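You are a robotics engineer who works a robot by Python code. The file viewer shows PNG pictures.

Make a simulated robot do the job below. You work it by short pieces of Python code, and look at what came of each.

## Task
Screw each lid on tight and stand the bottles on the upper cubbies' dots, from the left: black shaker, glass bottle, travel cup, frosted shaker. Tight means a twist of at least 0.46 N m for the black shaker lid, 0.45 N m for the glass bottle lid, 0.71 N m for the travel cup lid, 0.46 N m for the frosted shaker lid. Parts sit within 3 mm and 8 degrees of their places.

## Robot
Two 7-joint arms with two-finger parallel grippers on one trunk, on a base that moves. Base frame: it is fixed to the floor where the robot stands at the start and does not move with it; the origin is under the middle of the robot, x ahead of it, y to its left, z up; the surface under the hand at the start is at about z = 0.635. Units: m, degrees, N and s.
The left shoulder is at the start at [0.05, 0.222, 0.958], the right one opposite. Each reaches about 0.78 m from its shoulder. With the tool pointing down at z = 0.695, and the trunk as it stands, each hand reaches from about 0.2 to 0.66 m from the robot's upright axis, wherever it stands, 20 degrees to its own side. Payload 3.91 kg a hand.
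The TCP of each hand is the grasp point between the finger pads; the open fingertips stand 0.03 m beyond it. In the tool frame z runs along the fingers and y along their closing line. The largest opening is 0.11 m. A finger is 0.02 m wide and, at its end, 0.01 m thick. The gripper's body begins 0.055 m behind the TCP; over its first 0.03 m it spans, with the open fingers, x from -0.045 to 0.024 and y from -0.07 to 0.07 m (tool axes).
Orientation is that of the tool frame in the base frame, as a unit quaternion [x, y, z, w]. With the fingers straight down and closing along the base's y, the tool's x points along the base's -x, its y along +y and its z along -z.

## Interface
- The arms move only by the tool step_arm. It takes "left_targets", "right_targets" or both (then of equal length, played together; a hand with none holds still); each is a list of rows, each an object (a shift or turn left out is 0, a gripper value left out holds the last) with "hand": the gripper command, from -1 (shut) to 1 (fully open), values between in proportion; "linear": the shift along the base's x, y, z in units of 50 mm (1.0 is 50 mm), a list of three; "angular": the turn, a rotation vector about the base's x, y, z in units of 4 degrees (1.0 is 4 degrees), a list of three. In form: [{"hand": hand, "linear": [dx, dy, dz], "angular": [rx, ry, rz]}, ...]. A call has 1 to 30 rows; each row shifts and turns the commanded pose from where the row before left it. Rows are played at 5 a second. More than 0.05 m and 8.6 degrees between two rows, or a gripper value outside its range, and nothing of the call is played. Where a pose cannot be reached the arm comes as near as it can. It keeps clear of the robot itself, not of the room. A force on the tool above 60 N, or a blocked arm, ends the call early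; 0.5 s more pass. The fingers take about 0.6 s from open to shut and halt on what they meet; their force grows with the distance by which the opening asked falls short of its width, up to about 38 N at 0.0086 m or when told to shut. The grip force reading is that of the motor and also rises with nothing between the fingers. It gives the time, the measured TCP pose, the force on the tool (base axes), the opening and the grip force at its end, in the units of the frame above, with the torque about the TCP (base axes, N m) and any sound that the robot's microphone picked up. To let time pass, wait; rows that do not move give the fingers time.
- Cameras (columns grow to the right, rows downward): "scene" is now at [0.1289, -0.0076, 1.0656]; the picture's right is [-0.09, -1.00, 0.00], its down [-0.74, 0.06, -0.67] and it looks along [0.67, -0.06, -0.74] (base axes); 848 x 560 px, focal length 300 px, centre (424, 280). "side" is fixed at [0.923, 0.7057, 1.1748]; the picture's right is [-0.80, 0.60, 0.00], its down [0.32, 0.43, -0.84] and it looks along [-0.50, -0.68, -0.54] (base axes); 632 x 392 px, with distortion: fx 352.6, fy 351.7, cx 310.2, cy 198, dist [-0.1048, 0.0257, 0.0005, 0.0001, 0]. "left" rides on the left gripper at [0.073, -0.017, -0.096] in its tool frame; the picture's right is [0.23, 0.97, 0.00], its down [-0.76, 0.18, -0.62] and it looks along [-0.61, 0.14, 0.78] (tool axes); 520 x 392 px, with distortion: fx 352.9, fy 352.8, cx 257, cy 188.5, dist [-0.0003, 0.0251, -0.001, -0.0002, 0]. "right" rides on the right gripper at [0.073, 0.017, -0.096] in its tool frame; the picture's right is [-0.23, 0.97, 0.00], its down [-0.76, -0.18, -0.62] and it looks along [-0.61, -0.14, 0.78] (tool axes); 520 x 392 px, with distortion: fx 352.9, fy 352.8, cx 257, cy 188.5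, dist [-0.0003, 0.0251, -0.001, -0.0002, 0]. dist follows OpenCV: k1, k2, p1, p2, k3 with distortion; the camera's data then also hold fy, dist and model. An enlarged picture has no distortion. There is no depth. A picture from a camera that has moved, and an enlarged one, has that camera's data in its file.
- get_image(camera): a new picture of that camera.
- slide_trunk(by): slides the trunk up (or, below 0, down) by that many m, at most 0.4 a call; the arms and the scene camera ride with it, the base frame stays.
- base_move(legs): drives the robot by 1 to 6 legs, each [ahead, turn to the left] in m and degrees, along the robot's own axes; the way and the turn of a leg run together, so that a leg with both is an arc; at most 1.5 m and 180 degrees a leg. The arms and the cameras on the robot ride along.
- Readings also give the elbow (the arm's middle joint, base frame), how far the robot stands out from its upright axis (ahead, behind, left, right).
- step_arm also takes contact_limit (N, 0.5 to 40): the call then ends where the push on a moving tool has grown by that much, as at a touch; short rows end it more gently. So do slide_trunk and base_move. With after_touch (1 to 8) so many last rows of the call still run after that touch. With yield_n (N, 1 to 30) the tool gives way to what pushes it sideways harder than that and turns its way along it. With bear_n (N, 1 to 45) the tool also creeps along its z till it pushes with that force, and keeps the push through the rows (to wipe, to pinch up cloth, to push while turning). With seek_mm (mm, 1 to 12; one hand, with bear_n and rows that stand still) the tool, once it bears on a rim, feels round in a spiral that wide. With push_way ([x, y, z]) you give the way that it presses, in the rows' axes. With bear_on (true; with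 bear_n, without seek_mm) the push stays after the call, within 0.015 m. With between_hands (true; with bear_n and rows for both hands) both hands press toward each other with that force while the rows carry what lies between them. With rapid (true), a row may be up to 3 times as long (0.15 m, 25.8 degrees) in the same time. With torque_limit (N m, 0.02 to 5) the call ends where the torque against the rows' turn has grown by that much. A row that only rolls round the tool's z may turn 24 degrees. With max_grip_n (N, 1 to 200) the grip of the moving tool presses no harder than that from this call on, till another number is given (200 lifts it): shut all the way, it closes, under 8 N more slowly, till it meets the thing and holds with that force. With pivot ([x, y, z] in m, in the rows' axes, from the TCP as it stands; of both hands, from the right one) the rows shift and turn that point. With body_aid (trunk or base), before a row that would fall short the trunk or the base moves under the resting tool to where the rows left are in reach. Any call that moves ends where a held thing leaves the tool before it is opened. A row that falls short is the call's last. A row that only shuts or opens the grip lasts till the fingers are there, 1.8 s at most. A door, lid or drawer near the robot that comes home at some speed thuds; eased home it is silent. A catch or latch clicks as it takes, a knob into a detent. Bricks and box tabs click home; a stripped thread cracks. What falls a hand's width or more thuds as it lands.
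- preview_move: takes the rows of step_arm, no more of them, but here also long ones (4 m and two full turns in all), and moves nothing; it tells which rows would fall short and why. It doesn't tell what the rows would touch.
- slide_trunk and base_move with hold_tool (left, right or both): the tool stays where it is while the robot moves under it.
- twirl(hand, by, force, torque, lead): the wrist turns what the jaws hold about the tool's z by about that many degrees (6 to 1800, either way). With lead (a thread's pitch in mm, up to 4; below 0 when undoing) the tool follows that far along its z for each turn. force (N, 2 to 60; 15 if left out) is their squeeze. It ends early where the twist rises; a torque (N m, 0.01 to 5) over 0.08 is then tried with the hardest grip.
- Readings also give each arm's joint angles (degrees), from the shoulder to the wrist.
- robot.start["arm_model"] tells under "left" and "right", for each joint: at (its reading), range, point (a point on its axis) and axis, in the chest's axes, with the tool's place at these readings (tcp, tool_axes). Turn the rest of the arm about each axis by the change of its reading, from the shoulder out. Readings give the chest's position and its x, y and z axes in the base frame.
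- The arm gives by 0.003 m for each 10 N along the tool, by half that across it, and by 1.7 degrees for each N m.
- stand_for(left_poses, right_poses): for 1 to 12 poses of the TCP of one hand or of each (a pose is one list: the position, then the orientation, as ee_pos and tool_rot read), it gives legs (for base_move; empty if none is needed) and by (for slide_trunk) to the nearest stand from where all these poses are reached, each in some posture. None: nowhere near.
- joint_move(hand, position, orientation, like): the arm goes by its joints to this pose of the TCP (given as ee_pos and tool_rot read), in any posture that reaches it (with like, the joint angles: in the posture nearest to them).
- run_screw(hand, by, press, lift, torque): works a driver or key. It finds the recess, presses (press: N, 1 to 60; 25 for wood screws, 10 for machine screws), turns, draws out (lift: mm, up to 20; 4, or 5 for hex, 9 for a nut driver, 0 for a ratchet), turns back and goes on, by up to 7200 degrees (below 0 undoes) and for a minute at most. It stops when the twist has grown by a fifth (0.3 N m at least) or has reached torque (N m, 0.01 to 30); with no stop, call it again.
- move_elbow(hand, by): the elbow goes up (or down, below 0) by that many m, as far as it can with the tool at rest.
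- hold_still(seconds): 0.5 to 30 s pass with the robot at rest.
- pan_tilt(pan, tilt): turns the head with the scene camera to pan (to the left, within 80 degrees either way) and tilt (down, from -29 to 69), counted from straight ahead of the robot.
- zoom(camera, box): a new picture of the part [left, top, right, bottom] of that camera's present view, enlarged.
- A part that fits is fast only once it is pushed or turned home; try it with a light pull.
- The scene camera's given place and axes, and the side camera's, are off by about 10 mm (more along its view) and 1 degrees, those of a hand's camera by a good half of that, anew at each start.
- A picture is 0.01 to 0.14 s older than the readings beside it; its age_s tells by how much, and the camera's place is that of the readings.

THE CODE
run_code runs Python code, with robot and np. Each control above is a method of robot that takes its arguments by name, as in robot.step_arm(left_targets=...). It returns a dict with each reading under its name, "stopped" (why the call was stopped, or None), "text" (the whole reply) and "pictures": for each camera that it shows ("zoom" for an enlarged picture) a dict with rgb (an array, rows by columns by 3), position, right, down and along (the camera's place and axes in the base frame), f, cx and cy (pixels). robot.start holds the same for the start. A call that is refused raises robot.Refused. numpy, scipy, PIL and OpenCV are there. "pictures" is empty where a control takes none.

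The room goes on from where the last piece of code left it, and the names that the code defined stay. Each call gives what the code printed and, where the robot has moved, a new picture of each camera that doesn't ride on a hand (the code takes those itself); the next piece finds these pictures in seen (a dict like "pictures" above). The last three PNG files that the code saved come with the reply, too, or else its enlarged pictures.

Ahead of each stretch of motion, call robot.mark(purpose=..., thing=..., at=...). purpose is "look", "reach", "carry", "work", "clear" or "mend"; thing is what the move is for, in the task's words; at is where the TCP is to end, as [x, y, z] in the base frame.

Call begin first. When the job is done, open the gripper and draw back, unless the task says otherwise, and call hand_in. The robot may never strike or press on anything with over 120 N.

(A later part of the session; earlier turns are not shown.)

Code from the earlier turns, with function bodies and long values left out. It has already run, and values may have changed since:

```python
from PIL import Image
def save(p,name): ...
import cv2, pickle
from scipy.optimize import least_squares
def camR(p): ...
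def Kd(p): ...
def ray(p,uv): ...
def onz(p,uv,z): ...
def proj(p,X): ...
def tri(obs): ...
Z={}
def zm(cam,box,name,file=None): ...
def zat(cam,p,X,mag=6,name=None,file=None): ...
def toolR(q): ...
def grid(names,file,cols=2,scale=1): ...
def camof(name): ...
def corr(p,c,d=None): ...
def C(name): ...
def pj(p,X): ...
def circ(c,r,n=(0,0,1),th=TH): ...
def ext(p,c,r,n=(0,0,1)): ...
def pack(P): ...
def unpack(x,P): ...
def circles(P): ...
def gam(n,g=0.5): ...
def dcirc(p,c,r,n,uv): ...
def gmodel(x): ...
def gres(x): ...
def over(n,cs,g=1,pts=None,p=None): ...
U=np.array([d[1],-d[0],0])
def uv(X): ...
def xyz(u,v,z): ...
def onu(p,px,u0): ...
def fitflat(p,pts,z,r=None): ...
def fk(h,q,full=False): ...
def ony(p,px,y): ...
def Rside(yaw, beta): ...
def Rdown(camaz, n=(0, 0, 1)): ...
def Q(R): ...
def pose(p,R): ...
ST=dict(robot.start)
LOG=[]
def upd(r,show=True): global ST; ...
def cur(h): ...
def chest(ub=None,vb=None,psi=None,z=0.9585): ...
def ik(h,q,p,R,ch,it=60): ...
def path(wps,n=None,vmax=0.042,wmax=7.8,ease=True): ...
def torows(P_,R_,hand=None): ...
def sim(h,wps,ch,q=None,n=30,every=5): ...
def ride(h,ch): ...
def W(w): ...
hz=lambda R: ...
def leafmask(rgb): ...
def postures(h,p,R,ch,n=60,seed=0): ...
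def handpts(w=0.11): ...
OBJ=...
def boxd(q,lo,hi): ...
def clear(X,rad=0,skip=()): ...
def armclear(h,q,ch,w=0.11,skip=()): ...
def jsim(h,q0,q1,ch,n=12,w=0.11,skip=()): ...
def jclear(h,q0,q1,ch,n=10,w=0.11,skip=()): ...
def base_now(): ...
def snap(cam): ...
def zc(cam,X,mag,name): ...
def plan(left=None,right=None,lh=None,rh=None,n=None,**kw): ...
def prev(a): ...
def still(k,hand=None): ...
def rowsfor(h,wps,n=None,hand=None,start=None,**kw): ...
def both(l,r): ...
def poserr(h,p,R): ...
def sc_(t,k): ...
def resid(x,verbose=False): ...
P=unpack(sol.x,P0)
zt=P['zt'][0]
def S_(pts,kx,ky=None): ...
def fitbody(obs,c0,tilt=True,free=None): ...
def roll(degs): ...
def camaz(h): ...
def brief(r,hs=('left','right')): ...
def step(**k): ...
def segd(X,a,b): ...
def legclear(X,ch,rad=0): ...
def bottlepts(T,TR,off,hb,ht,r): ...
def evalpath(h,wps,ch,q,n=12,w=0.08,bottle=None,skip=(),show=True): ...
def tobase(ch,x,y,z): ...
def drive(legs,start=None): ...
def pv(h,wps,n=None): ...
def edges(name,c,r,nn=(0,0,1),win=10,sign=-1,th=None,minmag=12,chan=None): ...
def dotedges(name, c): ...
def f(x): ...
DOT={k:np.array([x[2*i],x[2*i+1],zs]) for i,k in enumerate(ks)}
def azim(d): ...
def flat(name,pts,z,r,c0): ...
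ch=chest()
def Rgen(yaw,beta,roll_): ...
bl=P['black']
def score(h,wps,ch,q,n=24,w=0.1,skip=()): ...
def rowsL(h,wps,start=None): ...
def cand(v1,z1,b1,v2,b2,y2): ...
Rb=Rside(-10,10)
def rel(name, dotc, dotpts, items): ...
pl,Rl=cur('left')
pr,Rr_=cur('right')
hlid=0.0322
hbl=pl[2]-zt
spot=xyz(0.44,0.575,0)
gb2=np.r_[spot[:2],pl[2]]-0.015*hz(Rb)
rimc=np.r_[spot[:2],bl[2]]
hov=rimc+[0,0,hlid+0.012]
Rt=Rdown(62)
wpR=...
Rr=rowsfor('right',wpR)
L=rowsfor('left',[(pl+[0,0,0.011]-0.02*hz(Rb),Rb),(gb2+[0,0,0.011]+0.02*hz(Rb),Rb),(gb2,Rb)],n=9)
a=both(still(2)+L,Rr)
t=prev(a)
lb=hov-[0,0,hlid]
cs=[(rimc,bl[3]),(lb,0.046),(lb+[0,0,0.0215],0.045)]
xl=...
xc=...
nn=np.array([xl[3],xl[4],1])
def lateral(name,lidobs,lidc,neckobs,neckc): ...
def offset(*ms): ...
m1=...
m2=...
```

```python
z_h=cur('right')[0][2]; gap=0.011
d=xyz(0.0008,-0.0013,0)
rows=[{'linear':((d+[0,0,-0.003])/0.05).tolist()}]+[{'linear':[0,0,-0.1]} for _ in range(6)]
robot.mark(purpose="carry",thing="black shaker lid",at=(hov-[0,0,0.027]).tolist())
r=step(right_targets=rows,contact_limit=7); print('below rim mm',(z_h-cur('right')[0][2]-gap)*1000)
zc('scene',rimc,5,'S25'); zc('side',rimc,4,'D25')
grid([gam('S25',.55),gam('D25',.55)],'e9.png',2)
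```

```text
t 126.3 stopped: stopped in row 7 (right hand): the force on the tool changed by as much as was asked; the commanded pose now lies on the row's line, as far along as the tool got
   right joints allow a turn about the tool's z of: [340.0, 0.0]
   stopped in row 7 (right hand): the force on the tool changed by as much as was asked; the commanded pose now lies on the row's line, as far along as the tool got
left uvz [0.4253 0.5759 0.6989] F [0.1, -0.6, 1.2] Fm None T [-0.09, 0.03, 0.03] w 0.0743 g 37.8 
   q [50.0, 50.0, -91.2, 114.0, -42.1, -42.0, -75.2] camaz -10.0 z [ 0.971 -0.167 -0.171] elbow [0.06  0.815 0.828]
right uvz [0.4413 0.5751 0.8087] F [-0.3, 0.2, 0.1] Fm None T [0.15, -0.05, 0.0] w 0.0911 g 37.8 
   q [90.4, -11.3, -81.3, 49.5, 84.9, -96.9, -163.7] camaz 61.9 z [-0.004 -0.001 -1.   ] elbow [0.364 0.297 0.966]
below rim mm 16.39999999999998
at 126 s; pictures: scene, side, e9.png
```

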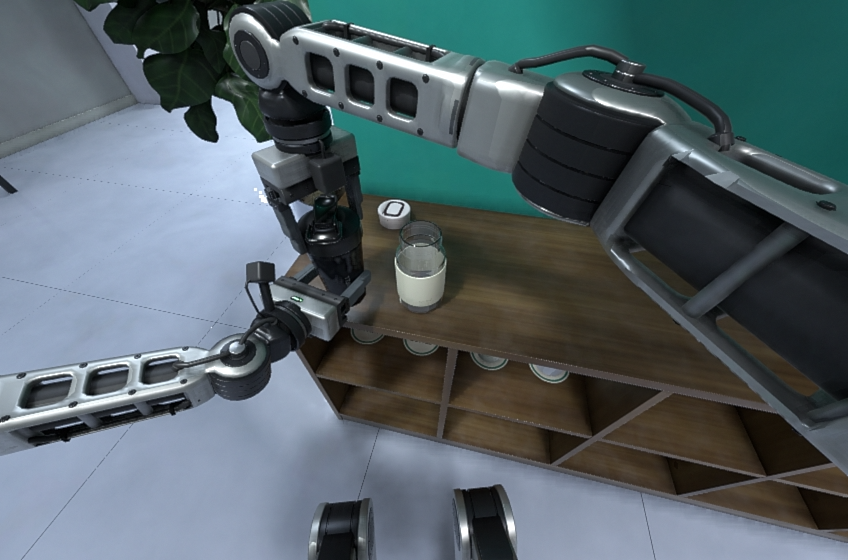

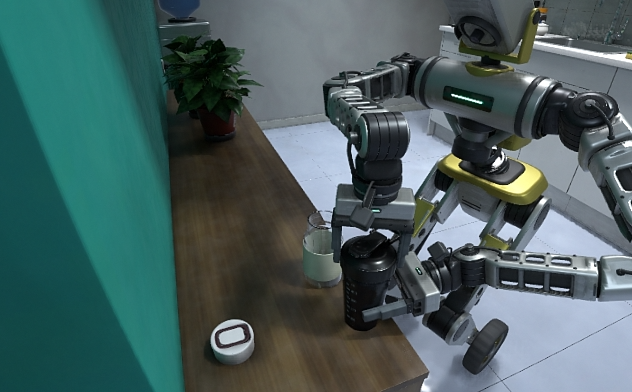

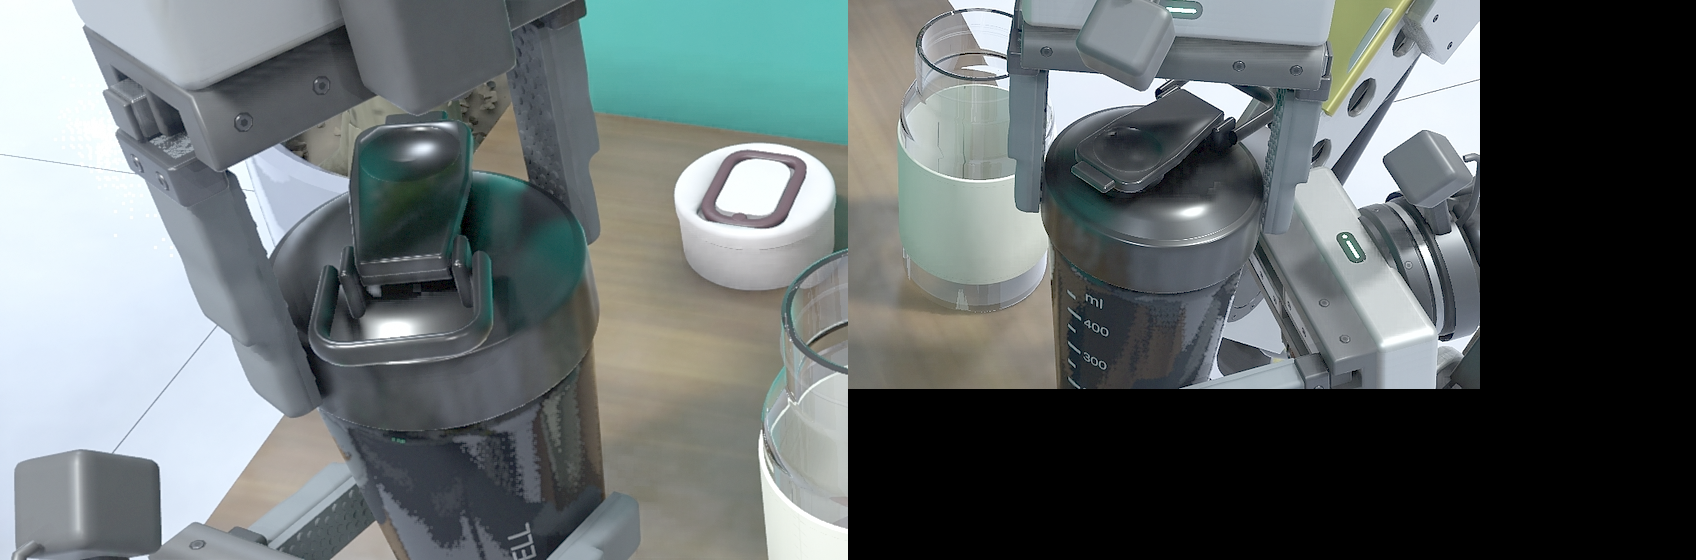

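```python
robot.mark(purpose="work",thing="black shaker lid",at=(cur('right')[0]-[0,0,0.004]).tolist())
z0=cur('right')[0][2]; j0=ST['right_joint angles'][6]
r=step(right_targets=roll([10,18]+[22]*8+[16,12]+[8]*12+[5]),bear_n=5,torque_limit=0.25)
print('turned',ST['right_joint angles'][6]-j0,'sank',(z0-cur('right')[0][2])*1000)
zc('scene',rimc,5,'S26'); zc('side',rimc,4,'D26')
grid([gam('S26',.55),gam('D26',.55)],'f1.png',2)
```

```text
t 131.8 stopped: None
   right joints allow a turn about the tool's z of: [10.0, -340.0]
left uvz [0.4266 0.5746 0.698 ] F [-0.6, -0.8, 0.4] Fm None T [-0.03, -0.07, -0.15] w 0.0743 g 37.7 
   q [50.0, 50.0, -91.2, 113.8, -42.4, -41.8, -75.1] camaz -11.4 z [ 0.971 -0.172 -0.169] elbow [0.06  0.815 0.828]
right uvz [0.4407 0.5734 0.8043] F [-0.2, 0.1, 2.8] Fm None T [0.03, 0.1, 0.11] w 0.0911 g 37.7 
   q [75.8, -17.0, -51.8, 50.3, 50.1, -110.8, 163.4] camaz 89.1 z [ 0.002 -0.001 -1.   ] elbow [0.342 0.318 0.904]
turned 327.1 sank 4.3999999999999595
at 132 s; pictures: scene, side, f1.png
```

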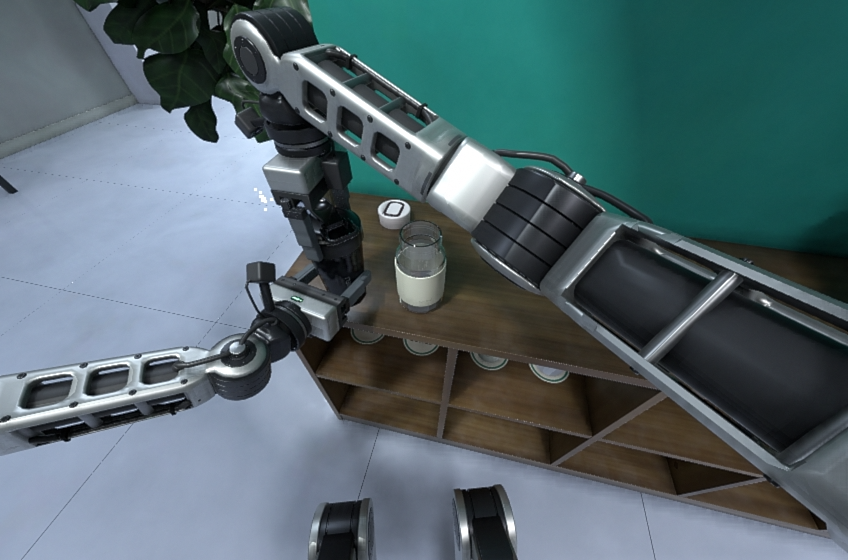

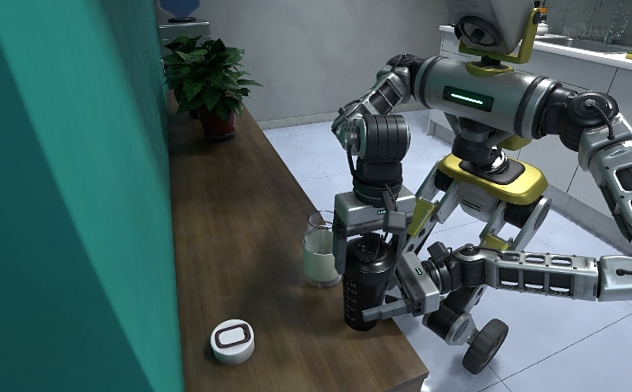

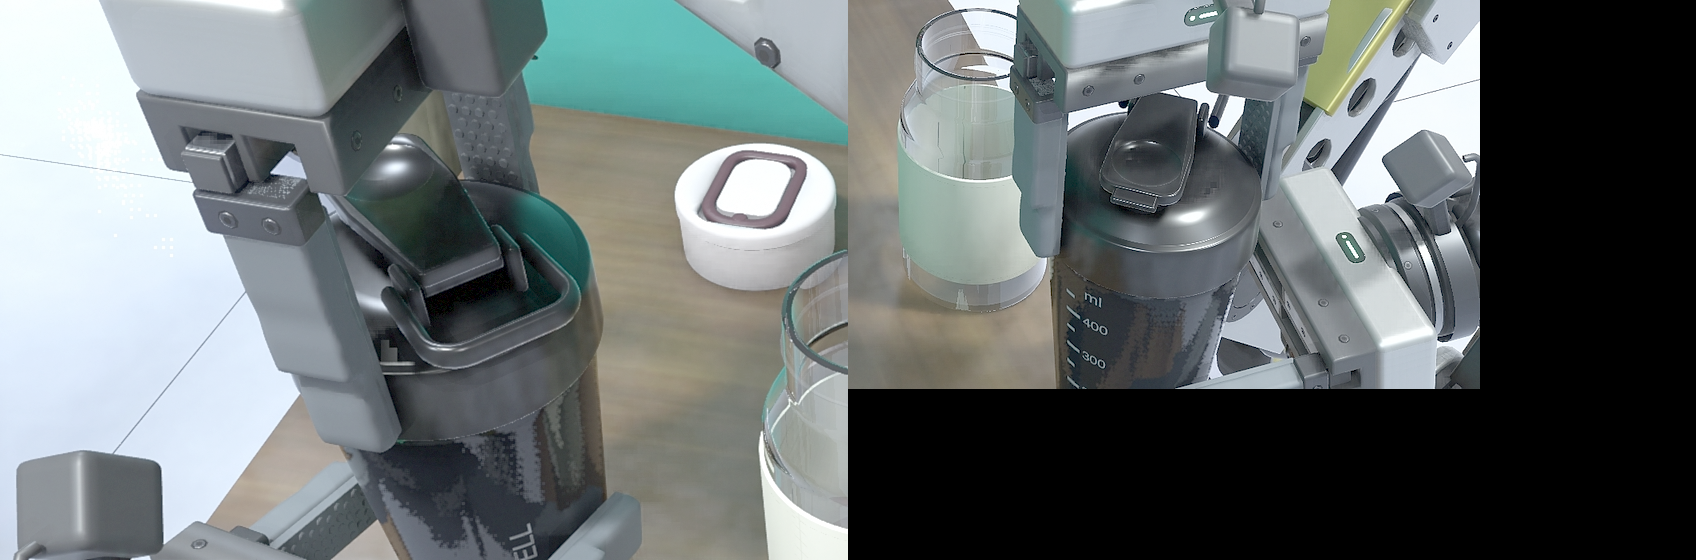

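```python
pv_=(0.015*hz(cur('left')[1])).tolist()
r=step(left_targets=[{'angular':[0,0,d/4]} for d in (3,5,5,3)],pivot=pv_)
```

```text
t 132.9 stopped: None
   left joints allow a turn about the tool's z of: [130.0, -250.0]
left uvz [0.4262 0.5711 0.6984] F [2.0, -0.7, 2.7] Fm None T [-0.04, 0.05, -0.58] w 0.0743 g 37.7 
   q [46.4, 42.1, -89.4, 115.1, -36.7, -63.4, -82.3] camaz 4.4 z [ 0.982  0.087 -0.167] elbow [0.084 0.789 0.801]
right uvz [0.4401 0.5734 0.8041] F [-0.7, 0.8, 2.4] Fm None T [-0.01, 0.0, 0.55] w 0.0911 g 38.0 
   q [75.7, -16.9, -51.9, 50.4, 50.2, -110.8, 162.5] camaz 90.1 z [ 0.  0. -1.] elbow [0.342 0.318 0.904]
at 133 s; pictures: scene, side
```

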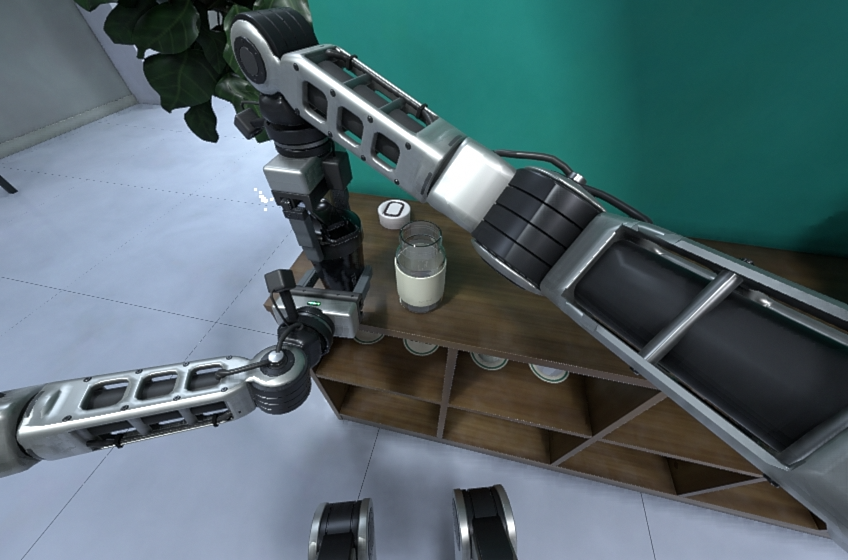

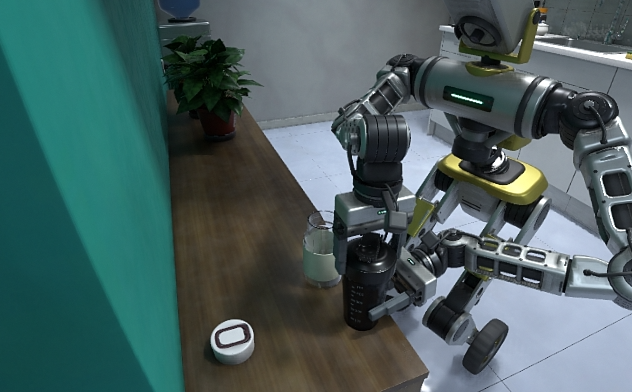

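```python
r=step(right_targets=roll([1.6,1.6]))
```

```text
t 133.8 stopped: None
   right joints allow a turn about the tool's z of: [10.0, -340.0]
left uvz [0.4261 0.571  0.6984] F [-0.1, -0.5, -0.6] Fm None T [0.01, 0.13, -0.69] w 0.0743 g 37.7 
   q [47.2, 42.3, -90.4, 115.1, -36.7, -63.5, -81.7] camaz 3.8 z [ 0.982  0.083 -0.169] elbow [0.087 0.788 0.803]
right uvz [0.4404 0.5732 0.8041] F [-0.2, 0.8, 0.7] Fm None T [0.07, 0.04, 0.67] w 0.0911 g 37.8 
   q [77.6, -15.6, -56.1, 50.5, 55.5, -109.1, 167.1] camaz 87.1 z [-0.001 -0.002 -1.   ] elbow [0.349 0.31  0.913]
at 134 s; pictures: scene, side
```

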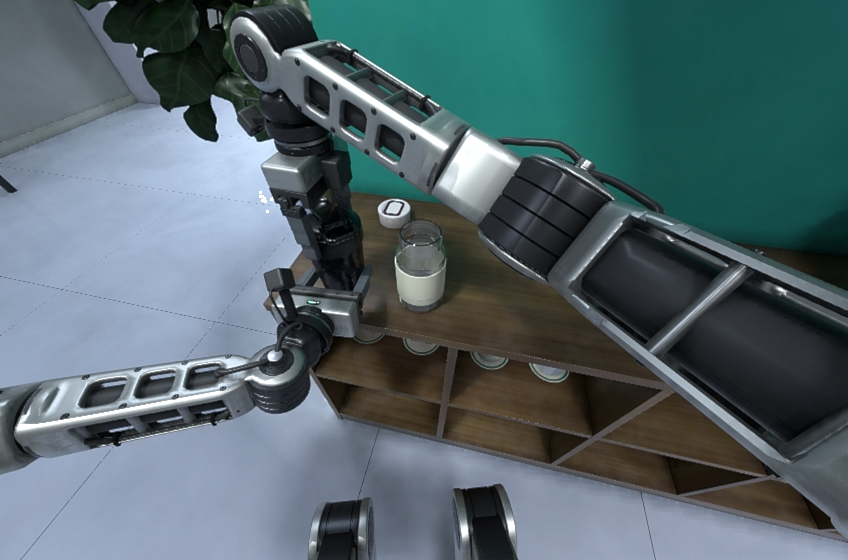

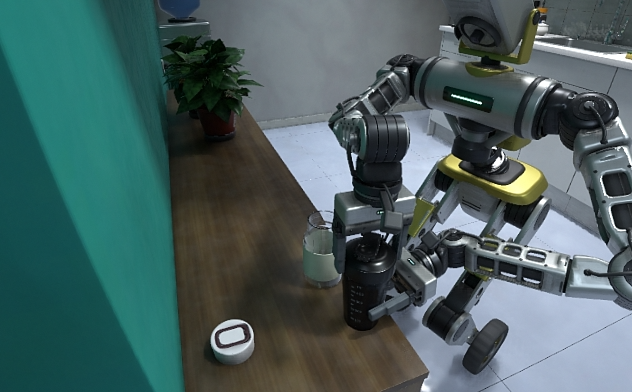

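```python
OBJ.pop('black'); gl=P['glass']; Wl=P['W']
chH=chest(0,0.334,-18,0.961); chW=chest(0,0.334,58,0.961); ch=chest()
Rp1=Rside(1,10); fin1=DOT['black']+[0,0,hbl]-0.015*hz(Rp1)
midL=xyz(0.30,0.635,0.62); RmidL=Rside(-12,10)
M=ch[1]@chH[1].T; carL=M@(midL-chH[0])+ch[0]; RcarL=M@RmidL; print(uv(carL))
pl,Rl=cur('left')
wpL=[(pl+[0,0,0.02]-0.015*U,Rl),(xyz(0.30,0.625,0.722),Rside(8,10)),(xyz(0.17,0.71,0.68),Rside(16,10)),(carL,RcarL)]
q=evalpath('left',[(pl,Rl)]+wpL,ch,ST['left_joint angles'],6,w=0.074,bottle=(0.015,hbl,0.125,0.045))
print('P1'); wpP1=[(xyz(0.302,0.628,0.53),Rside(-11,10)),(xyz(0.335,0.612,0.462),Rside(-7,10)),(xyz(0.43,0.603,0.445),Rside(-2,10)),(fin1+[0,0,.01],Rp1)]
q=evalpath('left',[(midL,RmidL)]+wpP1+[(fin1,Rp1)],chH,q,8,w=0.074,bottle=(0.015,hbl,0.125,0.046))
print('back'); Rgl=Rside(-20,10); ggl=np.r_[gl[:2],zt+0.06]-0.015*hz(Rgl)
wpBk=[(xyz(0.45,0.603,0.44),Rside(-1,10)),(xyz(0.335,0.58,0.47),Rside(-6,10)),(xyz(0.315,0.52,0.60),Rside(-14,10)),(xyz(0.33,0.497,0.70),Rgl),(ggl-0.06*hz(Rgl)+[0,0,.008],Rgl),(ggl,Rgl)]
q=evalpath('left',[(fin1,Rp1)]+wpBk,chH,q,12,w=0.10,skip=('glass',))
```

```text
[0.0665 0.7529 0.6199]
0 [0.426 0.571 0.698] [ 47.  42. -90. 115. -37. -63. -82.] 0.0 el [0.09 0.79 0.8 ] ('top', 0.032) ('top', 0.119) legs 0.135 ('top', 0.0)
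1 [0.398 0.573 0.72 ] [ 47.  46. -91. 123. -36. -67. -84.] 0.0 el [0.07 0.8  0.81] ('glass', 0.05) ('top', 0.154) legs 0.113 ('top', 0.021)
2 [0.324 0.611 0.722] [ 41.  60. -94. 135. -45. -70. -79.] 0.0 el [0.01 0.83 0.84] ('top', 0.075) ('top', 0.219) legs 0.078 ('top', 0.024)
3 [0.243 0.663 0.711] [ 32.  76. -99. 140. -61. -71. -66.] 0.0 el [-0.07  0.85  0.88] ('top', 0.122) ('top', 0.289) legs 0.094 ('top', 0.087)
4 [0.166 0.712 0.678] [  23.   85. -106.  133.  -76.  -78.  -50.] 0.0 el [-0.1   0.85  0.92] ('top', 0.183) ('top', 0.353) legs 0.105 ('top', 0.165)
5 [0.098 0.742 0.641] [  16.   83. -111.  123.  -82.  -90.  -39.] 0.0 el [-0.1   0.84  0.91] ('top', 0.242) ('top', 0.41) legs 0.125 ('top', 0.236)
6 [0.066 0.753 0.62 ] [  13.   80. -113.  117.  -82.  -95.  -35.] 0.0 el [-0.1   0.84  0.89] ('top', 0.272) ('top', 0.437) legs 0.124 ('top', 0.268)
P1
0 [0.3   0.635 0.62 ] [  13.   80. -113.  117.  -82.  -95.  -35.] 0.0 el [0.21 0.8  0.89] ('top', 0.046) ('top', 0.201) legs 0.124 ('top', 0.028)
1 [0.3   0.634 0.597] [  13.   76. -113.  112.  -80.  -96.  -33.] 0.0 el [0.22 0.8  0.87] ('top', 0.048) ('top', 0.193) legs 0.118 ('top', 0.033)
2 [0.301 0.63  0.547] [  11.   67. -112.  101.  -76.  -97.  -30.] 0.0 el [0.22 0.78 0.83] ('sideL', 0.049) ('top', 0.175) legs 0.107 ('top', 0.027)
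3 [0.313 0.62  0.491] [  11.   56. -110.   87.  -71.  -96.  -26.] 0.0 el [0.21 0.75 0.78] ('sideL', 0.044) ('top', 0.155) legs 0.093 ('top', 0.016)
4 [0.354 0.609 0.456] [  13.   49. -108.   76.  -65.  -91.  -23.] 0.0 el [0.22 0.72 0.76] ('sideL', 0.034) ('top', 0.13) legs 0.087 ('top', 0.033)
5 [0.412 0.603 0.448] [  18.   47. -105.   71.  -60.  -84.  -23.] 0.0 el [0.24 0.71 0.75] ('sideL', 0.025) ('top', 0.1) legs 0.091 ('shelf', 0.03)
6 [0.47  0.604 0.441] [  22.   44. -103.   63.  -57.  -77.  -20.] 0.0 el [0.25 0.69 0.75] ('sideL', 0.013) ('top', 0.064) legs 0.108 ('shelf', 0.023)
7 [0.519 0.608 0.435] [  26.   40. -102.   52.  -56.  -69.  -17.] 0.0 el [0.27 0.67 0.74] ('sideL', 0.011) ('top', 0.034) legs 0.128 ('shelf', 0.017)
8 [0.529 0.609 0.418] [  25.   34. -102.   41.  -57.  -66.  -12.] 0.0 el [0.26 0.64 0.73] ('sideL', 0.011) ('top', 0.034) legs 0.129 ('shelf', 0.0)
back
0 [0.529 0.609 0.418] [  25.   34. -102.   41.  -57.  -66.  -12.] 0.0 el [0.26 0.64 0.73] ('sideL', 0.011) ('top', 0.034) legs 0.129 None
1 [0.508 0.608 0.424] [  24.   38. -102.   49.  -57.  -70.  -15.] 0.0 el [0.26 0.66 0.73] ('sideL', 0.011) ('top', 0.044) legs 0.12 None
2 [0.462 0.604 0.437] [  21.   44. -103.   62.  -57.  -77.  -20.] 0.0 el [0.25 0.69 0.75] ('sideL', 0.014) ('top', 0.07) legs 0.103 None
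3 [0.407 0.598 0.449] [  18.   47. -105.   72.  -60.  -85.  -24.] 0.0 el [0.24 0.71 0.75] ('sideL', 0.028) ('top', 0.102) legs 0.083 None
4 [0.353 0.588 0.46 ] [  14.   48. -107.   79.  -63.  -92.  -27.] 0.0 el [0.22 0.71 0.75] ('sideL', 0.042) ('top', 0.129) legs 0.063 None
5 [0.325 0.564 0.498] [  14.   52. -109.   92.  -68.  -96.  -35.] 0.0 el [0.23 0.73 0.77] ('sideL', 0.071) ('top', 0.142) legs 0.043 None
6 [0.318 0.54  0.548] [  17.   58. -111.  106.  -71.  -96.  -44.] 0.0 el [0.23 0.75 0.79] ('top', 0.067) ('top', 0.15) legs 0.033 None
7 [0.315 0.52  0.6  ] [  20.   63. -112.  119.  -74.  -95.  -52.] 0.0 el [0.24 0.76 0.82] ('top', 0.028) ('top', 0.163) legs 0.042 None
8 [0.318 0.509 0.655] [  24.   71. -114.  132.  -76.  -92.  -58.] 0.0 el [0.24 0.78 0.85] ('top', 0.024) ('top', 0.183) legs 0.046 None
9 [0.335 0.493 0.702] [  29.   77. -112.  141.  -73.  -85.  -63.] 0.0 el [0.24 0.79 0.88] ('top', 0.049) ('top', 0.191) legs 0.056 None
10 [0.387 0.471 0.706] [  37.   75. -106.  139.  -61.  -78.  -65.] 0.0 el [0.25 0.78 0.88] ('top', 0.053) ('top', 0.148) legs 0.089 None
11 [0.431 0.455 0.703] [  42.   72. -102.  134.  -53.  -73.  -66.] 0.0 el [0.27 0.77 0.88] ('top', 0.03) ('top', 0.109) legs 0.104 None
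12 [0.452 0.447 0.698] [  44.   70. -100.  131.  -50.  -71.  -66.] 0.0 el [0.28 0.76 0.87] ('top', 0.025) ('top', 0.089) legs 0.116 None
at 134 s; pictures: none, as the robot has not moved
```

```python
np.set_printoptions(precision=4,suppress=True)
def showwp(w):
    for x in w:
        try:
            p,R=x[0],x[1]
            print('  ',uv(p),'hz',np.round(hz(R),3), x[2:] if len(x)>2 else '')
        except Exception as e: print('  ?',x)
for n in ['wpL','wpP1','wpBk']:
    print(n); showwp(globals()[n])
print('fin1',uv(fin1),'midL',uv(midL),'carL',uv(carL),'ggl',uv(ggl))
print(chH); print(chW)
print({k:(v if k not in('text','pictures') else None) for k,v in ST.items()})
print(OBJ); print(P); print(DOT)
```

```text
wpL
   [0.4111 0.571  0.7184] hz [ 0.976 -0.216  0.   ] 
   [0.3   0.625 0.722] hz [ 0.987 -0.161  0.   ] 
   [0.17 0.71 0.68] hz [ 1.    -0.022  0.   ] 
   [0.0665 0.7529 0.6199] hz [0.994 0.112 0.   ] 
wpP1
   [0.302 0.628 0.53 ] hz [ 0.881 -0.474  0.   ] 
   [0.335 0.612 0.462] hz [ 0.912 -0.411  0.   ] 
   [0.43  0.603 0.445] hz [ 0.944 -0.33   0.   ] 
   [0.5294 0.6088 0.4278] hz [ 0.96 -0.28  0.  ] 
wpBk
   [0.45  0.603 0.44 ] hz [ 0.95  -0.313  0.   ] 
   [0.335 0.58  0.47 ] hz [ 0.919 -0.395  0.   ] 
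   [0.315 0.52  0.6  ] hz [ 0.855 -0.519  0.   ] 
   [0.33  0.497 0.7  ] hz [ 0.796 -0.606  0.   ] 
   [0.3959 0.468  0.7061] hz [ 0.796 -0.606  0.   ] 
   [0.4522 0.4474 0.6981] hz [ 0.796 -0.606  0.   ] 
fin1 [0.5294 0.6088 0.4178] midL [0.3   0.635 0.62 ] carL [0.0665 0.7529 0.6199] ggl [0.4522 0.4474 0.6981]
(array([0.0991, 0.3189, 0.961 ]), array([[ 0.8165,  0.5774,  0.    ],
       [-0.5774,  0.8165, -0.    ],
       [-0.    ,  0.    ,  1.    ]]))
(array([0.0991, 0.3189, 0.961 ]), array([[ 0.7577, -0.6525,  0.    ],
       [ 0.6525,  0.7577,  0.    ],
       [ 0.    ,  0.    ,  1.    ]]))
{'stopped': None, 'text': None, 'time': 133.8, 'left_ee_pos': [0.5764, 0.4188, 0.6984], 'left_tool_rot': [0.76, -0.084, 0.641, 0.069], 'left_force': [-0.1, -0.5, -0.6], 'left_wrist_torque': [0.01, 0.13, -0.69], 'left_gripper_width': 0.0743, 'left_grasp_force': 37.7, 'left_joint angles': [47.2, 42.3, -90.4, 115.1, -36.7, -63.5, -81.7], 'left_elbow': [0.3171, 0.7265, 0.8031], 'right_ee_pos': [0.5907, 0.4166, 0.8041], 'right_tool_rot': [0.82, 0.572, -0.001, 0.0], 'right_force': [-0.2, 0.8, 0.7], 'right_wrist_torque': [0.07, 0.04, 0.67], 'right_gripper_width': 0.0911, 'right_grasp_force': 37.8, 'right_joint angles': [77.6, -15.6, -56.1, 50.5, 55.5, -109.1, 167.1], 'right_elbow': [0.4253, 0.1927, 0.9126], 'trunk travel left (down, up)': [-0.204, 0.278], 'robot x, y, heading': [0.0995, 0.3202, 0.3], 'stands out': [0.56, 0.293, 0.466, 0.293], 'chest position': [0.0976, 0.3188, 0.9609], 'chest axes': [[1.0, 0.0076, -0.0002], [-0.0076, 1.0, 0.0], [0.0002, 0.0, 1.0]], 'head pan, tilt': [-4.9, 47.8], 'pictures': None, 'arm_model': {'left': {'at': [107.17, 23.33, -73.38, 80.39, 102.95, -115.17, 62.3], 'range': [[-66.0, 170.0], [-23.0, 147.0], [-147.0, 147.0], [2.0, 144.0], [-164.0, 164.0], [-115.0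, 115.0], [-172.0, 172.0]], 'point': [[0.05, 0.1578, 0.0], [0.05, 0.2222, 0.0], [0.1283, 0.2576, 0.0242], [0.3167, 0.3225, 0.0884], [0.3718, 0.2594, 0.1316], [0.4542, 0.1025, 0.2149], [0.4542, 0.1025, 0.1599]], 'axis': [[0.0, -1.0, 0.0], [-0.2952, 0.0, 0.9554], [-0.8773, -0.3961, -0.271], [0.3911, -0.2627, -0.8821], [-0.4208, 0.8013, -0.4252], [-0.8854, -0.4649, 0.0], [0.0, 0.0, 1.0]], 'slides': [False, False, False, False, False, False, False], 'tcp': [0.4542, 0.1025, 0.0249], 'tool_axes': [[-1.0, -0.0001, 0.0], [-0.0001, 1.0, 0.0], [0.0, 0.0, -1.0]]}, 'right': {'at': [111.06, 43.82, -76.71, 96.39, -70.08, 115.16, -121.15], 'range': [[-66.0, 170.0], [-23.0, 147.0], [-147.0, 147.0], [2.0, 144.0], [-164.0, 164.0], [-115.0, 115.0], [-172.0, 172.0]], 'point': [[0.05, -0.1578, 0.0], [0.05, -0.2222, 0.0], [0.1101, -0.2841, 0.0231], [0.2613, -0.4143, 0.0863], [0.319, -0.3551, 0.1316], [0.4106, -0.2033, 0.2149], [0.4106, -0.2033, 0.1599]], 'axis': [[0.0, -1.0, 0.0], [0.3594, 0.0, -0.9332], [0.6733, -0.6925, 0.2593], [-0.4983, -0.1659, 0.851], [0.4679, 0.7749, 0.425], [-0.856, 0.5169, -0.0001], [0.0, -0.0002, -1.0]], 'slides': [False, False, False, False, False, False, False], 'tcp': [0.4106, -0.2033, 0.0249], 'tool_axes': [[-1.0, -0.0005, 0.0], [-0.0005, 1.0, -0.0002], [0.0, -0.0002, -1.0]]}}, "left joints allow a turn about the tool's z of": [130.0, -250.0], "right joints allow a turn about the tool's z of": [10.0, -340.0], 'left_mean force': [0.04, 0.05, 1.16], 'right_mean force': [-0.18, -0.26, 0.13], 'stopped in row 5 (left hand)': "the force on the tool changed by as much as was asked; the commanded pose now lies on the row's line, as far along as the tool got", 'the left tool went since the first touch': [-0.0013, 0.0009, 0.0], 'stopped in row 14 (left hand)': 'the torque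 grew by the amount asked; the commanded pose is now the measured one', 'right hand out of reach, approached as far as the arm can': "row 1 (row 1: the arm would meet the robot's body; short by 0.11 m and 0.0 degrees)", 'stopped in row 4 (right hand)': "the force on the tool changed by as much as was asked; the commanded pose now lies on the row's line, as far along as the tool got", 'stopped in row 7 (left hand)': "the force on the tool changed by as much as was asked; the commanded pose now lies on the row's line, as far along as the tool got", 'stopped in row 6 (left hand)': 'the torque grew by the amount asked; the commanded pose is now the measured one', 'stopped in row 7 (right hand)': "the force on the tool changed by as much as was asked; the commanded pose now lies on the row's line, as far along as the tool got"}
{'cup': (array([0.6032, 0.1044]), 0.04, 0.5435823478566708), 'glass': (array([0.5768, 0.2842]), 0.041, 0.784), 'W': (array([0.8085, 0.327 ]), 0.036, 0.667), 'frost': (array([ 0.5588, -0.0383]), 0.042, 0.5125823478566708)}
{'zt': array([0.6381]), 'cup': array([ 0.4178, -0.2561,  0.7986,  0.0349,  0.0398,  0.0334]), 'frost': array([ 0.548 , -0.2515,  0.7636,  0.0393,  0.0358]), 'black': array([0.693 , 0.3779, 0.7916, 0.0406]), 'glass': array([0.5766, 0.284 , 0.7847, 0.0309]), 'A': array([ 0.4856, -0.0134,  0.66  ,  0.0436,  0.0445]), 'B': array([ 0.6118, -0.1574,  0.6604,  0.0448,  0.0461]), 'W': array([0.8086, 0.3268, 0.6675, 0.0358, 0.035 ]), 'gdot': array([0.6303, 0.1257, 0.6926]), 'stip': array([0.6265, 0.0176, 0.6377]), 'thr': array([ 0.3795, -0.2443,  0.7877]), 'fing': array([0.0096, 0.0558, 0.029 ]), 'scene': array([-0.006 ,  0.0073, -0.0023,  0.0016, -0.0029,  0.0095]), 'side': array([ 0.0072,  0.0085,  0.0094, -0.006 ,  0.0004,  0.0032]), 'left':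 array([ 0.0013, -0.0001,  0.0072,  0.0008, -0.0007,  0.0088]), 'right': array([ 0.0103, -0.0081, -0.0012,  0.0047, -0.006 , -0.0082]), 'root': array([0.6376, 0.053 , 0.6847]), 'cut': array([0.6329, 0.039 , 0.6369]), 'green': array([0.652 , 0.1033, 0.6552, 0.117 , 0.4007, 0.0345, 0.0408, 0.045 , 0.0206, 0.0437]), 'L0': array([ 0.0005, -0.0003,  0.0009, -0.0001, -0.0002,  0.0001]), 'R0': array([0.0007, 0.0004, 0.0001, 0.0001, 0.0001, 0.0001]), 'R1': array([-0.0016, -0.0024,  0.    , -0.0006,  0.0004, -0.0002]), 'L2': array([-0.0003, -0.0006, -0.0002, -0.0004,  0.0001, -0.    ]), 'S1': array([ 0.0003, -0.0007, -0.0006, -0.0004,  0.0001,  0.0003])}
{'black': array([0.7006, 0.42  , 0.3576]), 'glass': array([0.6562, 0.2766, 0.3576]), 'cup': array([0.6032, 0.1044, 0.3576]), 'frost': array([ 0.5588, -0.0383,  0.3576])}
at 134 s; pictures: none, as the robot has not moved
```

```python
ps={c:robot.get_image(camera=c)['pictures'][c] for c in ['scene','side','left','right']}
Image.fromarray(ps['scene']['rgb']).save('n_scene.png')
grid([ps['side']['rgb'],ps['left']['rgb'],ps['right']['rgb']],'n_oth.png',cols=2)
```

```text
at 134 s; pictures: n_scene.png, n_oth.png
```

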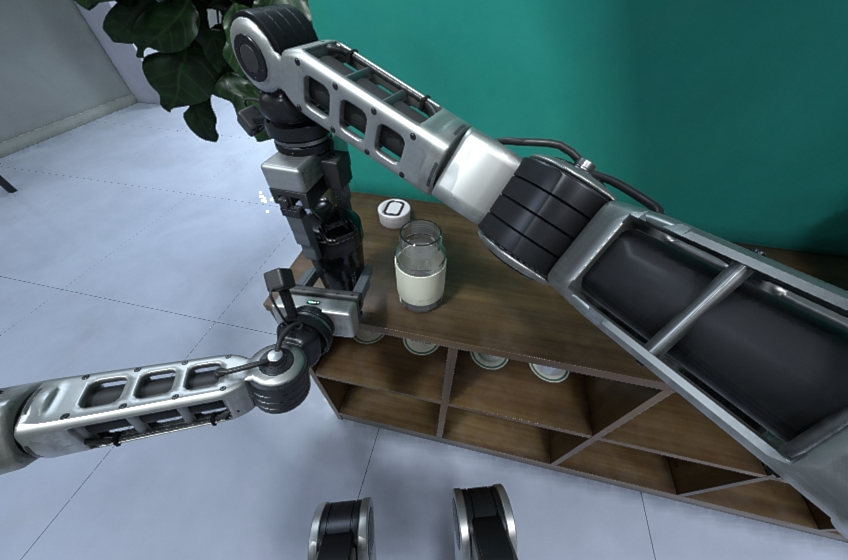

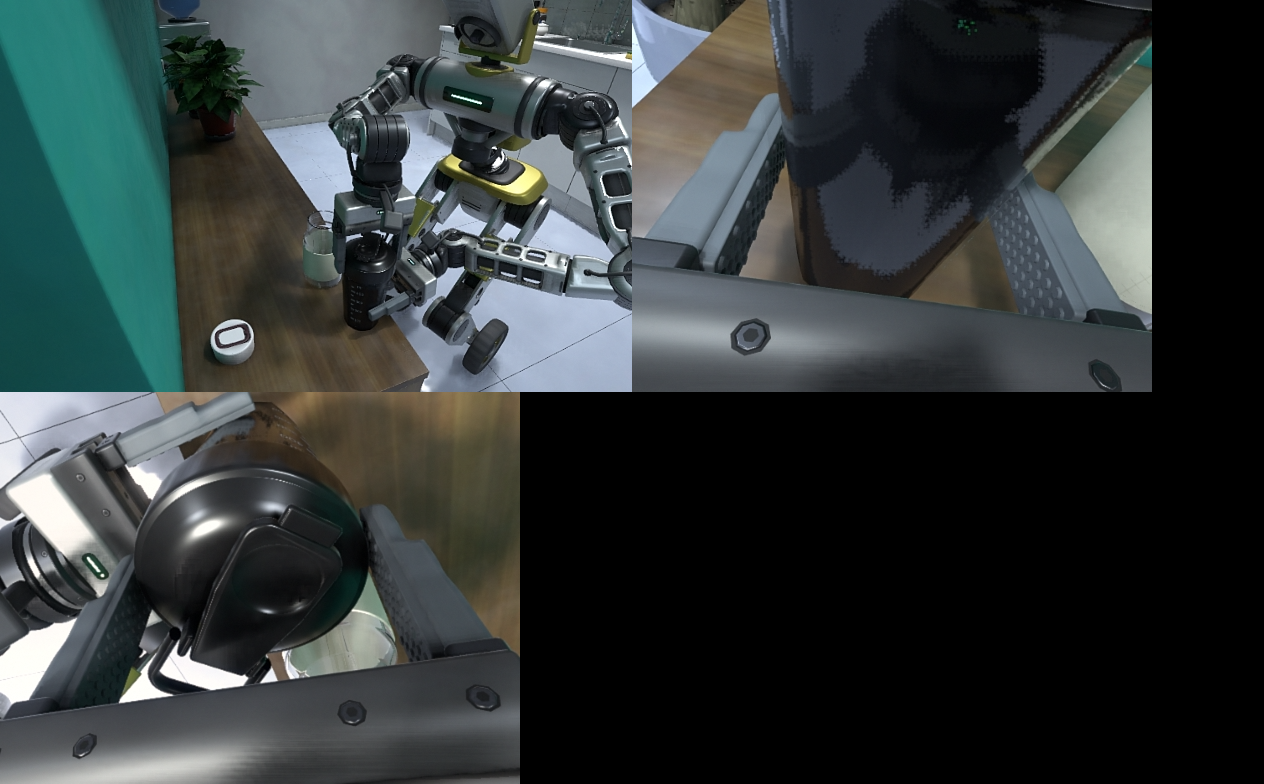

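```python
for l in LOG[::6]:
    print(l.get('time'),l.get('stands out'),l.get('robot x, y, heading'))
z=robot.zoom(camera='side',box=[330,130,632,392])['pictures']['zoom']
p=corr(z,'side'); im=z['rgb'].copy()
c=chest()[0]
for r,col in((0.293,(255,0,0)),(0.387,(0,255,0))):
  for zz in (0.0,0.1):
    for q in pj(p,circ([c[0],c[1],zz],r)):
        cv2.circle(im,(int(q[0]),int(q[1])),1,col,-1)
Image.fromarray(im).save('n_base.png')
```

```text
2.2 [0.5, 0.293, 0.393, 0.482] [-0.0034, 0.0018, -36.4]
35.3 [0.498, 0.293, 0.444, 0.336] [-0.0034, 0.0017, -36.4]
54.3 [0.436, 0.293, 0.521, 0.531] [-0.0293, 0.3548, -6.0]
68.7 [0.431, 0.293, 0.433, 0.582] [-0.0293, 0.3548, -5.9]
84.4 [0.571, 0.293, 0.293, 0.421] [0.098, 0.3189, -37.5]
105.9 [0.417, 0.293, 0.531, 0.577] [0.0995, 0.3202, 0.3]
124.4 [0.586, 0.293, 0.498, 0.293] [0.0995, 0.3202, 0.3]
at 134 s; pictures: n_base.png
```

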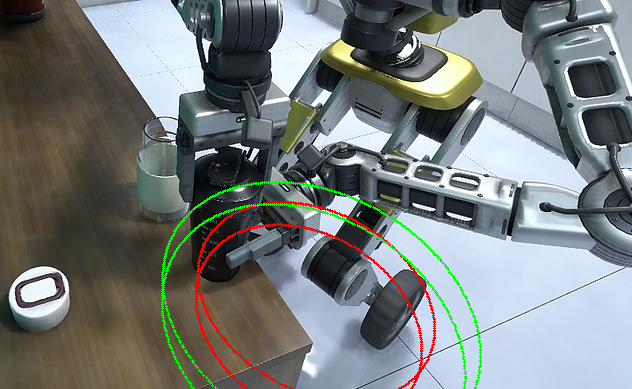

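```python
for a,b in zip(LOG[:-1],LOG[1:]):
    if 'robot x, y, heading' in a and 'robot x, y, heading' in b:
        d=np.abs(np.array(a['robot x, y, heading'])-b['robot x, y, heading'])
        dz=abs(a['chest position'][2]-b['chest position'][2])
        if d[2]>2 or d[:2].max()>0.02 or dz>0.02:
            print(a['time'],b['time'],a['robot x, y, heading'],b['robot x, y, heading'],round(dz,3),b['stopped'])
            for h in('left','right'): print('   ',h,a[h+'_ee_pos'],b[h+'_ee_pos'],a[h+'_joint angles'],b[h+'_joint angles'])
            print('   ',[l for l in b['text'].split('\n') if not l.startswith(('time','left_','right_','trunk travel','robot x','stands','chest','head'))])
print(base_now())
d=drive([[0.035,31],[0,-63]]); print(d[19],d[-1])
```

```text
45.8 54.3 [-0.0034, 0.0018, -36.4] [-0.0293, 0.3548, -6.0] 0.001 None
    left [0.4051, -0.0261, 0.9321] [0.3323, 0.5384, 0.9308] [119.3, 57.4, -90.0, 119.0, 115.7, -103.7, 0.1] [119.2, 57.2, -89.9, 118.8, 115.8, -103.8, 0.5]
    right [0.2075, -0.3937, 0.7136] [0.3505, 0.1234, 0.7137] [9.5, 57.7, -58.4, 133.6, -45.9, -61.4, -90.3] [9.5, 57.4, -58.5, 133.3, -46.3, -61.3, -90.2]
    []
55.8 57.4 [-0.0293, 0.3548, -5.9] [-0.0293, 0.3548, -5.9] 0.089 None
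    left [0.3332, 0.5386, 0.9321] [0.3326, 0.5377, 0.8415] [120.3, 57.1, -91.4, 118.6, 116.4, -103.1, 25.0] [121.4, 57.2, -92.5, 118.7, 116.7, -102.6, 24.6]
    right [0.3166, 0.1158, 0.6636] [0.3174, 0.1149, 0.5752] [1.4, 57.2, -61.2, 128.2, -59.4, -61.8, -80.2] [1.8, 57.5, -61.5, 128.2, -59.3, -62.0, -79.9]
    ["right hand out of reach, approached as far as the arm can: row 1 (row 1: the arm would meet the robot's body; short by 0.11 m and 0.0 degrees)"]
60.7 63.7 [-0.0293, 0.3547, -5.9] [-0.0293, 0.3548, -5.9] 0.039 None
    left [0.332, 0.5386, 0.841] [0.3319, 0.5388, 0.8016] [125.8, 57.3, -97.7, 118.9, 117.6, -100.2, 73.4] [125.9, 57.3, -98.1, 119.1, 117.5, -99.9, 73.3]
    right [0.5864, 0.1021, 0.4121] [0.5866, 0.1022, 0.4118] [43.0, 5.7, -81.7, 9.7, -115.6, -36.2, 9.7] [39.8, 20.9, -71.2, 42.5, -99.0, -26.3, -19.4]
    []
68.7 71.0 [-0.0293, 0.3548, -5.9] [-0.0293, 0.3548, -5.9] 0.129 None
    left [0.3481, 0.4159, 0.761] [0.3491, 0.4151, 0.8892] [119.9, 33.7, -100.5, 111.4, 115.1, -87.7, 95.2] [120.1, 33.7, -100.8, 111.3, 115.2, -87.5, 95.0]
    right [0.3306, 0.0385, 0.6046] [0.3322, 0.0392, 0.7338] [2.2, 84.3, -51.8, 134.4, -55.6, -48.5, -60.6] [3.1, 84.3, -52.7, 134.3, -55.7, -48.6, -60.4]
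    []
71.0 73.5 [-0.0293, 0.3548, -5.9] [0.0978, 0.319, -37.5] 0.001 None
    left [0.3491, 0.4151, 0.8892] [0.4501, 0.1735, 0.8898] [120.1, 33.7, -100.8, 111.3, 115.2, -87.5, 95.0] [120.1, 33.6, -100.7, 111.4, 115.3, -87.6, 95.1]
    right [0.3322, 0.0392, 0.7338] [0.2375, -0.1386, 0.7343] [3.1, 84.3, -52.7, 134.3, -55.7, -48.6, -60.4] [3.1, 84.4, -52.6, 134.4, -55.5, -48.6, -60.5]
    []
99.8 105.9 [0.098, 0.3189, -37.6] [0.0995, 0.3202, 0.3] 0.0 None
    left [0.5363, 0.2835, 0.9003] [0.4661, 0.5612, 0.8995] [104.3, 59.1, -81.0, 115.9, 106.4, -105.7, 51.5] [103.8, 58.9, -80.5, 115.8, 106.2, -106.0, 52.0]
    right [0.3104, -0.0171, 0.6302] [0.3084, -0.0174, 0.6307] [1.1, 56.1, -54.4, 115.0, -90.2, -20.3, -52.8] [-35.7, 78.3, -56.6, 121.2, -90.0, -80.9, -41.4]
    []
(array([-0.0014,  0.3334,  0.9609]), np.float64(17.7))
[ 0.0275  0.3523 48.7   ] [  0.0275   0.3523 -14.3   ]
at 134 s; pictures: none, as the robot has not moved
```

```python
zc0=0.961
qL=np.array(ST['left_joint angles']); qR=np.array(ST['right_joint angles'])
ch0=chest()
pL,RL=cur('left'); pR,RR=cur('right')
midL=xyz(0.285,0.635,0.63); RmidL=Rside(-8,10)
wpL=[(pL+xyz(-0.015,0,0.02),RL),(xyz(0.325,0.605,0.718),Rside(0,10)),(midL,RmidL)]
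print('L lift'); qL1=evalpath('left',[(pL,RL)]+wpL,ch0,qL,n=8,w=0.075,bottle=(0.015,0.06,0.13,0.045))
Rw=Rdown(150); aw=xyz(0.51,0.505,0.87)
wpR=[(pR+[0,0,0.055],RR),(aw,Rw)]
print('R rise'); qR1=evalpath('right',[(pR,RR)]+wpR,ch0,qR,n=5,w=0.1)
def turnsim(legs,start,qs,poses,ws=(0.075,0.1)):
    d=drive(legs,start); qs=dict(qs)
    for k,(u,v,psi) in enumerate(d):
        ch=chest(u,v,psi,zc0); s=''
        for h,w in zip(('left','right'),ws):
            if h not in poses: continue
            qs[h],e,el=ik(h,qs[h],*poses[h],ch)
            T,TR,a,b=armclear(h,qs[h],ch,w); _,_,pts,_=fk(h,qs[h],True); pts=pts@ch[1].T+ch[0]
            lc=min(legclear(T+handpts(w)@TR.T,ch),legclear(np.linspace(pts[3],pts[5],7),ch,0.05))
            s+=f" {h[0]} {qs[h].round(0)} e{e:.3f} el{uv(el).round(2)} {b} legs{lc}"
        if k%4==3: print(round(psi),s)
    return qs,ch,((u,v,zc0),psi)
qs,ch1,b1=turnsim([[0.035,31]],None,{'left':qL1,'right':qR1},{'left':(midL,RmidL),'right':(aw,Rw)})
Wc=np.r_[P['W'][:2],zt+0.032]; Rw2=Rdown(180)
print('R pick'); qR2=evalpath('right',[(aw,Rw),(Wc+xyz(-0.02,-0.005,0.11),Rw2),(Wc+[0,0,0.05],Rw2),(Wc,Rw2)],ch1,qs['right'],n=8,w=0.09,skip=('W',))
```

```text
L lift
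0 [0.426 0.571 0.698] [ 47.  42. -90. 115. -37. -63. -82.] 0.0 el [0.09 0.79 0.8 ] ('top', 0.032) ('top', 0.119) legs 0.135 ('top', 0.0)
1 [0.42  0.571 0.711] [ 48.  43. -90. 118. -35. -65. -83.] 0.0 el [0.08 0.79 0.81] ('glass', 0.041) ('top', 0.131) legs 0.131 ('top', 0.013)
2 [0.394 0.574 0.718] [ 47.  48. -91. 124. -37. -65. -84.] 0.0 el [0.07 0.81 0.81] ('glass', 0.051) ('top', 0.157) legs 0.112 ('top', 0.02)
3 [0.361 0.586 0.718] [ 45.  55. -93. 129. -41. -64. -81.] 0.0 el [0.03 0.82 0.83] ('top', 0.065) ('top', 0.186) legs 0.095 ('top', 0.02)
4 [0.33  0.602 0.718] [ 43.  62. -94. 133. -47. -60. -77.] 0.0 el [0.   0.83 0.84] ('top', 0.071) ('top', 0.214) legs 0.092 ('top', 0.02)
5 [0.306 0.617 0.702] [ 40.  68. -96. 132. -56. -55. -69.] 0.0 el [-0.03  0.84  0.86] ('top', 0.071) ('top', 0.231) legs 0.104 ('top', 0.024)
6 [0.293 0.626 0.672] [ 37.  69. -98. 127. -67. -52. -60.] 0.0 el [-0.04  0.84  0.86] ('top', 0.065) ('top', 0.233) legs 0.117 ('top', 0.036)
7 [0.287 0.632 0.644] [ 35.  68. -99. 121. -74. -51. -53.] 0.0 el [-0.04  0.84  0.85] ('top', 0.064) ('top', 0.234) legs 0.128 ('top', 0.043)
8 [0.285 0.635 0.63 ] [  34.   67. -100.  118.  -77.  -50.  -50.] 0.0 el [-0.03  0.84  0.85] ('top', 0.064) ('top', 0.233) legs 0.133 ('top', 0.044)
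R rise
0 [0.44  0.573 0.804] [  78.  -16.  -56.   51.   55. -109.  167.] 0.0 el [0.35 0.31 0.91] ('glass', 0.079) ('glass', 0.109) legs 0.168 None
1 [0.44  0.573 0.849] [  84.  -16.  -57.   48.   61. -111.  168.] 0.0 el [0.35 0.32 0.94] ('glass', 0.087) ('glass', 0.142) legs 0.171 None
2 [0.445 0.568 0.865] [  90.  -13.  -65.   47.   73. -108.  153.] 0.0 el [0.36 0.31 0.97] ('glass', 0.098) ('glass', 0.165) legs 0.176 None
3 [0.466 0.548 0.869] [  91.  -10.  -66.   49.   74. -108.  130.] 0.0 el [0.37 0.29 0.97] ('glass', 0.066) ('glass', 0.169) legs 0.182 None
4 [0.494 0.521 0.87 ] [  91.   -5.  -66.   49.   74. -109.  108.] 0.0 el [0.38 0.27 0.97] ('glass', 0.056) ('glass', 0.171) legs 0.191 None
5 [0.51  0.505 0.87 ] [  91.   -3.  -66.   49.   74. -108.   97.] 0.0 el [0.39 0.26 0.97] ('glass', 0.056) ('glass', 0.174) legs 0.196 None
24  l [ 37.  63. -99. 116. -77. -45. -52.] e0.000 el[-0.06  0.83  0.84] ('top', 0.233) legs0.126 r [  90.    9.  -68.   63.   79. -110.  106.] e0.000 el[0.42 0.25 0.97] ('glass', 0.17) legs0.221
30  l [ 40.  57. -99. 114. -76. -39. -53.] e0.000 el[-0.08  0.82  0.82] ('top', 0.233) legs0.121 r [  89.   21.  -68.   75.   83. -110.  113.] e0.000 el[0.46 0.24 0.96] ('glass', 0.169) legs0.245
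36  l [ 42.  52. -99. 112. -75. -34. -55.] e0.000 el[-0.1   0.81  0.81] ('top', 0.233) legs0.119 r [  88.   32.  -68.   85.   87. -110.  119.] e0.000 el[0.48 0.24 0.96] ('glass', 0.169) legs0.263
42  l [  44.   46. -100.  109.  -75.  -30.  -55.] e0.000 el[-0.12  0.8   0.8 ] ('top', 0.233) legs0.119 r [  88.   43.  -68.   94.   90. -111.  124.] e0.000 el[0.51 0.23 0.96] ('glass', 0.17) legs0.274
49  l [  46.   41. -100.  106.  -75.  -26.  -55.] e0.000 el[-0.13  0.78  0.79] ('top', 0.233) legs0.122 r [  86.   54.  -66.  103.   93. -111.  128.] e0.000 el[0.53 0.24 0.96] ('glass', 0.17) legs0.266
R pick
0 [0.51  0.505 0.87 ] [  86.   54.  -66.  103.   93. -111.  128.] 0.0 el [0.53 0.24 0.96] ('glass', 0.056) ('glass', 0.17) legs 0.266 None
1 [0.527 0.51  0.867] [  86.   53.  -66.   99.   91. -111.  121.] 0.0 el [0.53 0.24 0.95] ('glass', 0.053) ('glass', 0.167) legs 0.279 None
2 [0.563 0.521 0.855] [  84.   50.  -65.   90.   86. -110.  108.] 0.0 el [0.53 0.25 0.95] ('glass', 0.052) ('wall', 0.14) legs 0.296 None
3 [0.602 0.532 0.835] [  80.   47.  -61.   79.   79. -109.   92.] 0.0 el [0.52 0.27 0.93] ('glass', 0.079) ('wall', 0.101) legs 0.294 None
4 [0.636 0.542 0.806] [  76.   42.  -57.   68.   71. -108.   75.] 0.0 el [0.52 0.29 0.92] ('wall', 0.075) ('wall', 0.067) legs 0.285 None
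5 [0.661 0.548 0.77 ] [  72.   38.  -52.   59.   64. -104.   62.] 0.0 el [0.51 0.31 0.9 ] ('wall', 0.052) ('wall', 0.042) legs 0.275 None
6 [0.675 0.552 0.727] [ 69.  34. -50.  51.  59. -99.  57.] 0.0 el [0.5  0.32 0.88] ('wall', 0.038) ('wall', 0.028) legs 0.265 None
7 [0.675 0.552 0.688] [ 65.  33. -49.  49.  57. -95.  55.] 0.0 el [0.5  0.32 0.87] ('top', 0.02) ('wall', 0.028) legs 0.259 None
8 [0.675 0.552 0.67 ] [ 64.  32. -49.  47.  57. -92.  55.] 0.0 el [0.5  0.33 0.86] ('top', 0.002) ('wall', 0.028) legs 0.256 None
at 134 s; pictures: none, as the robot has not moved
```

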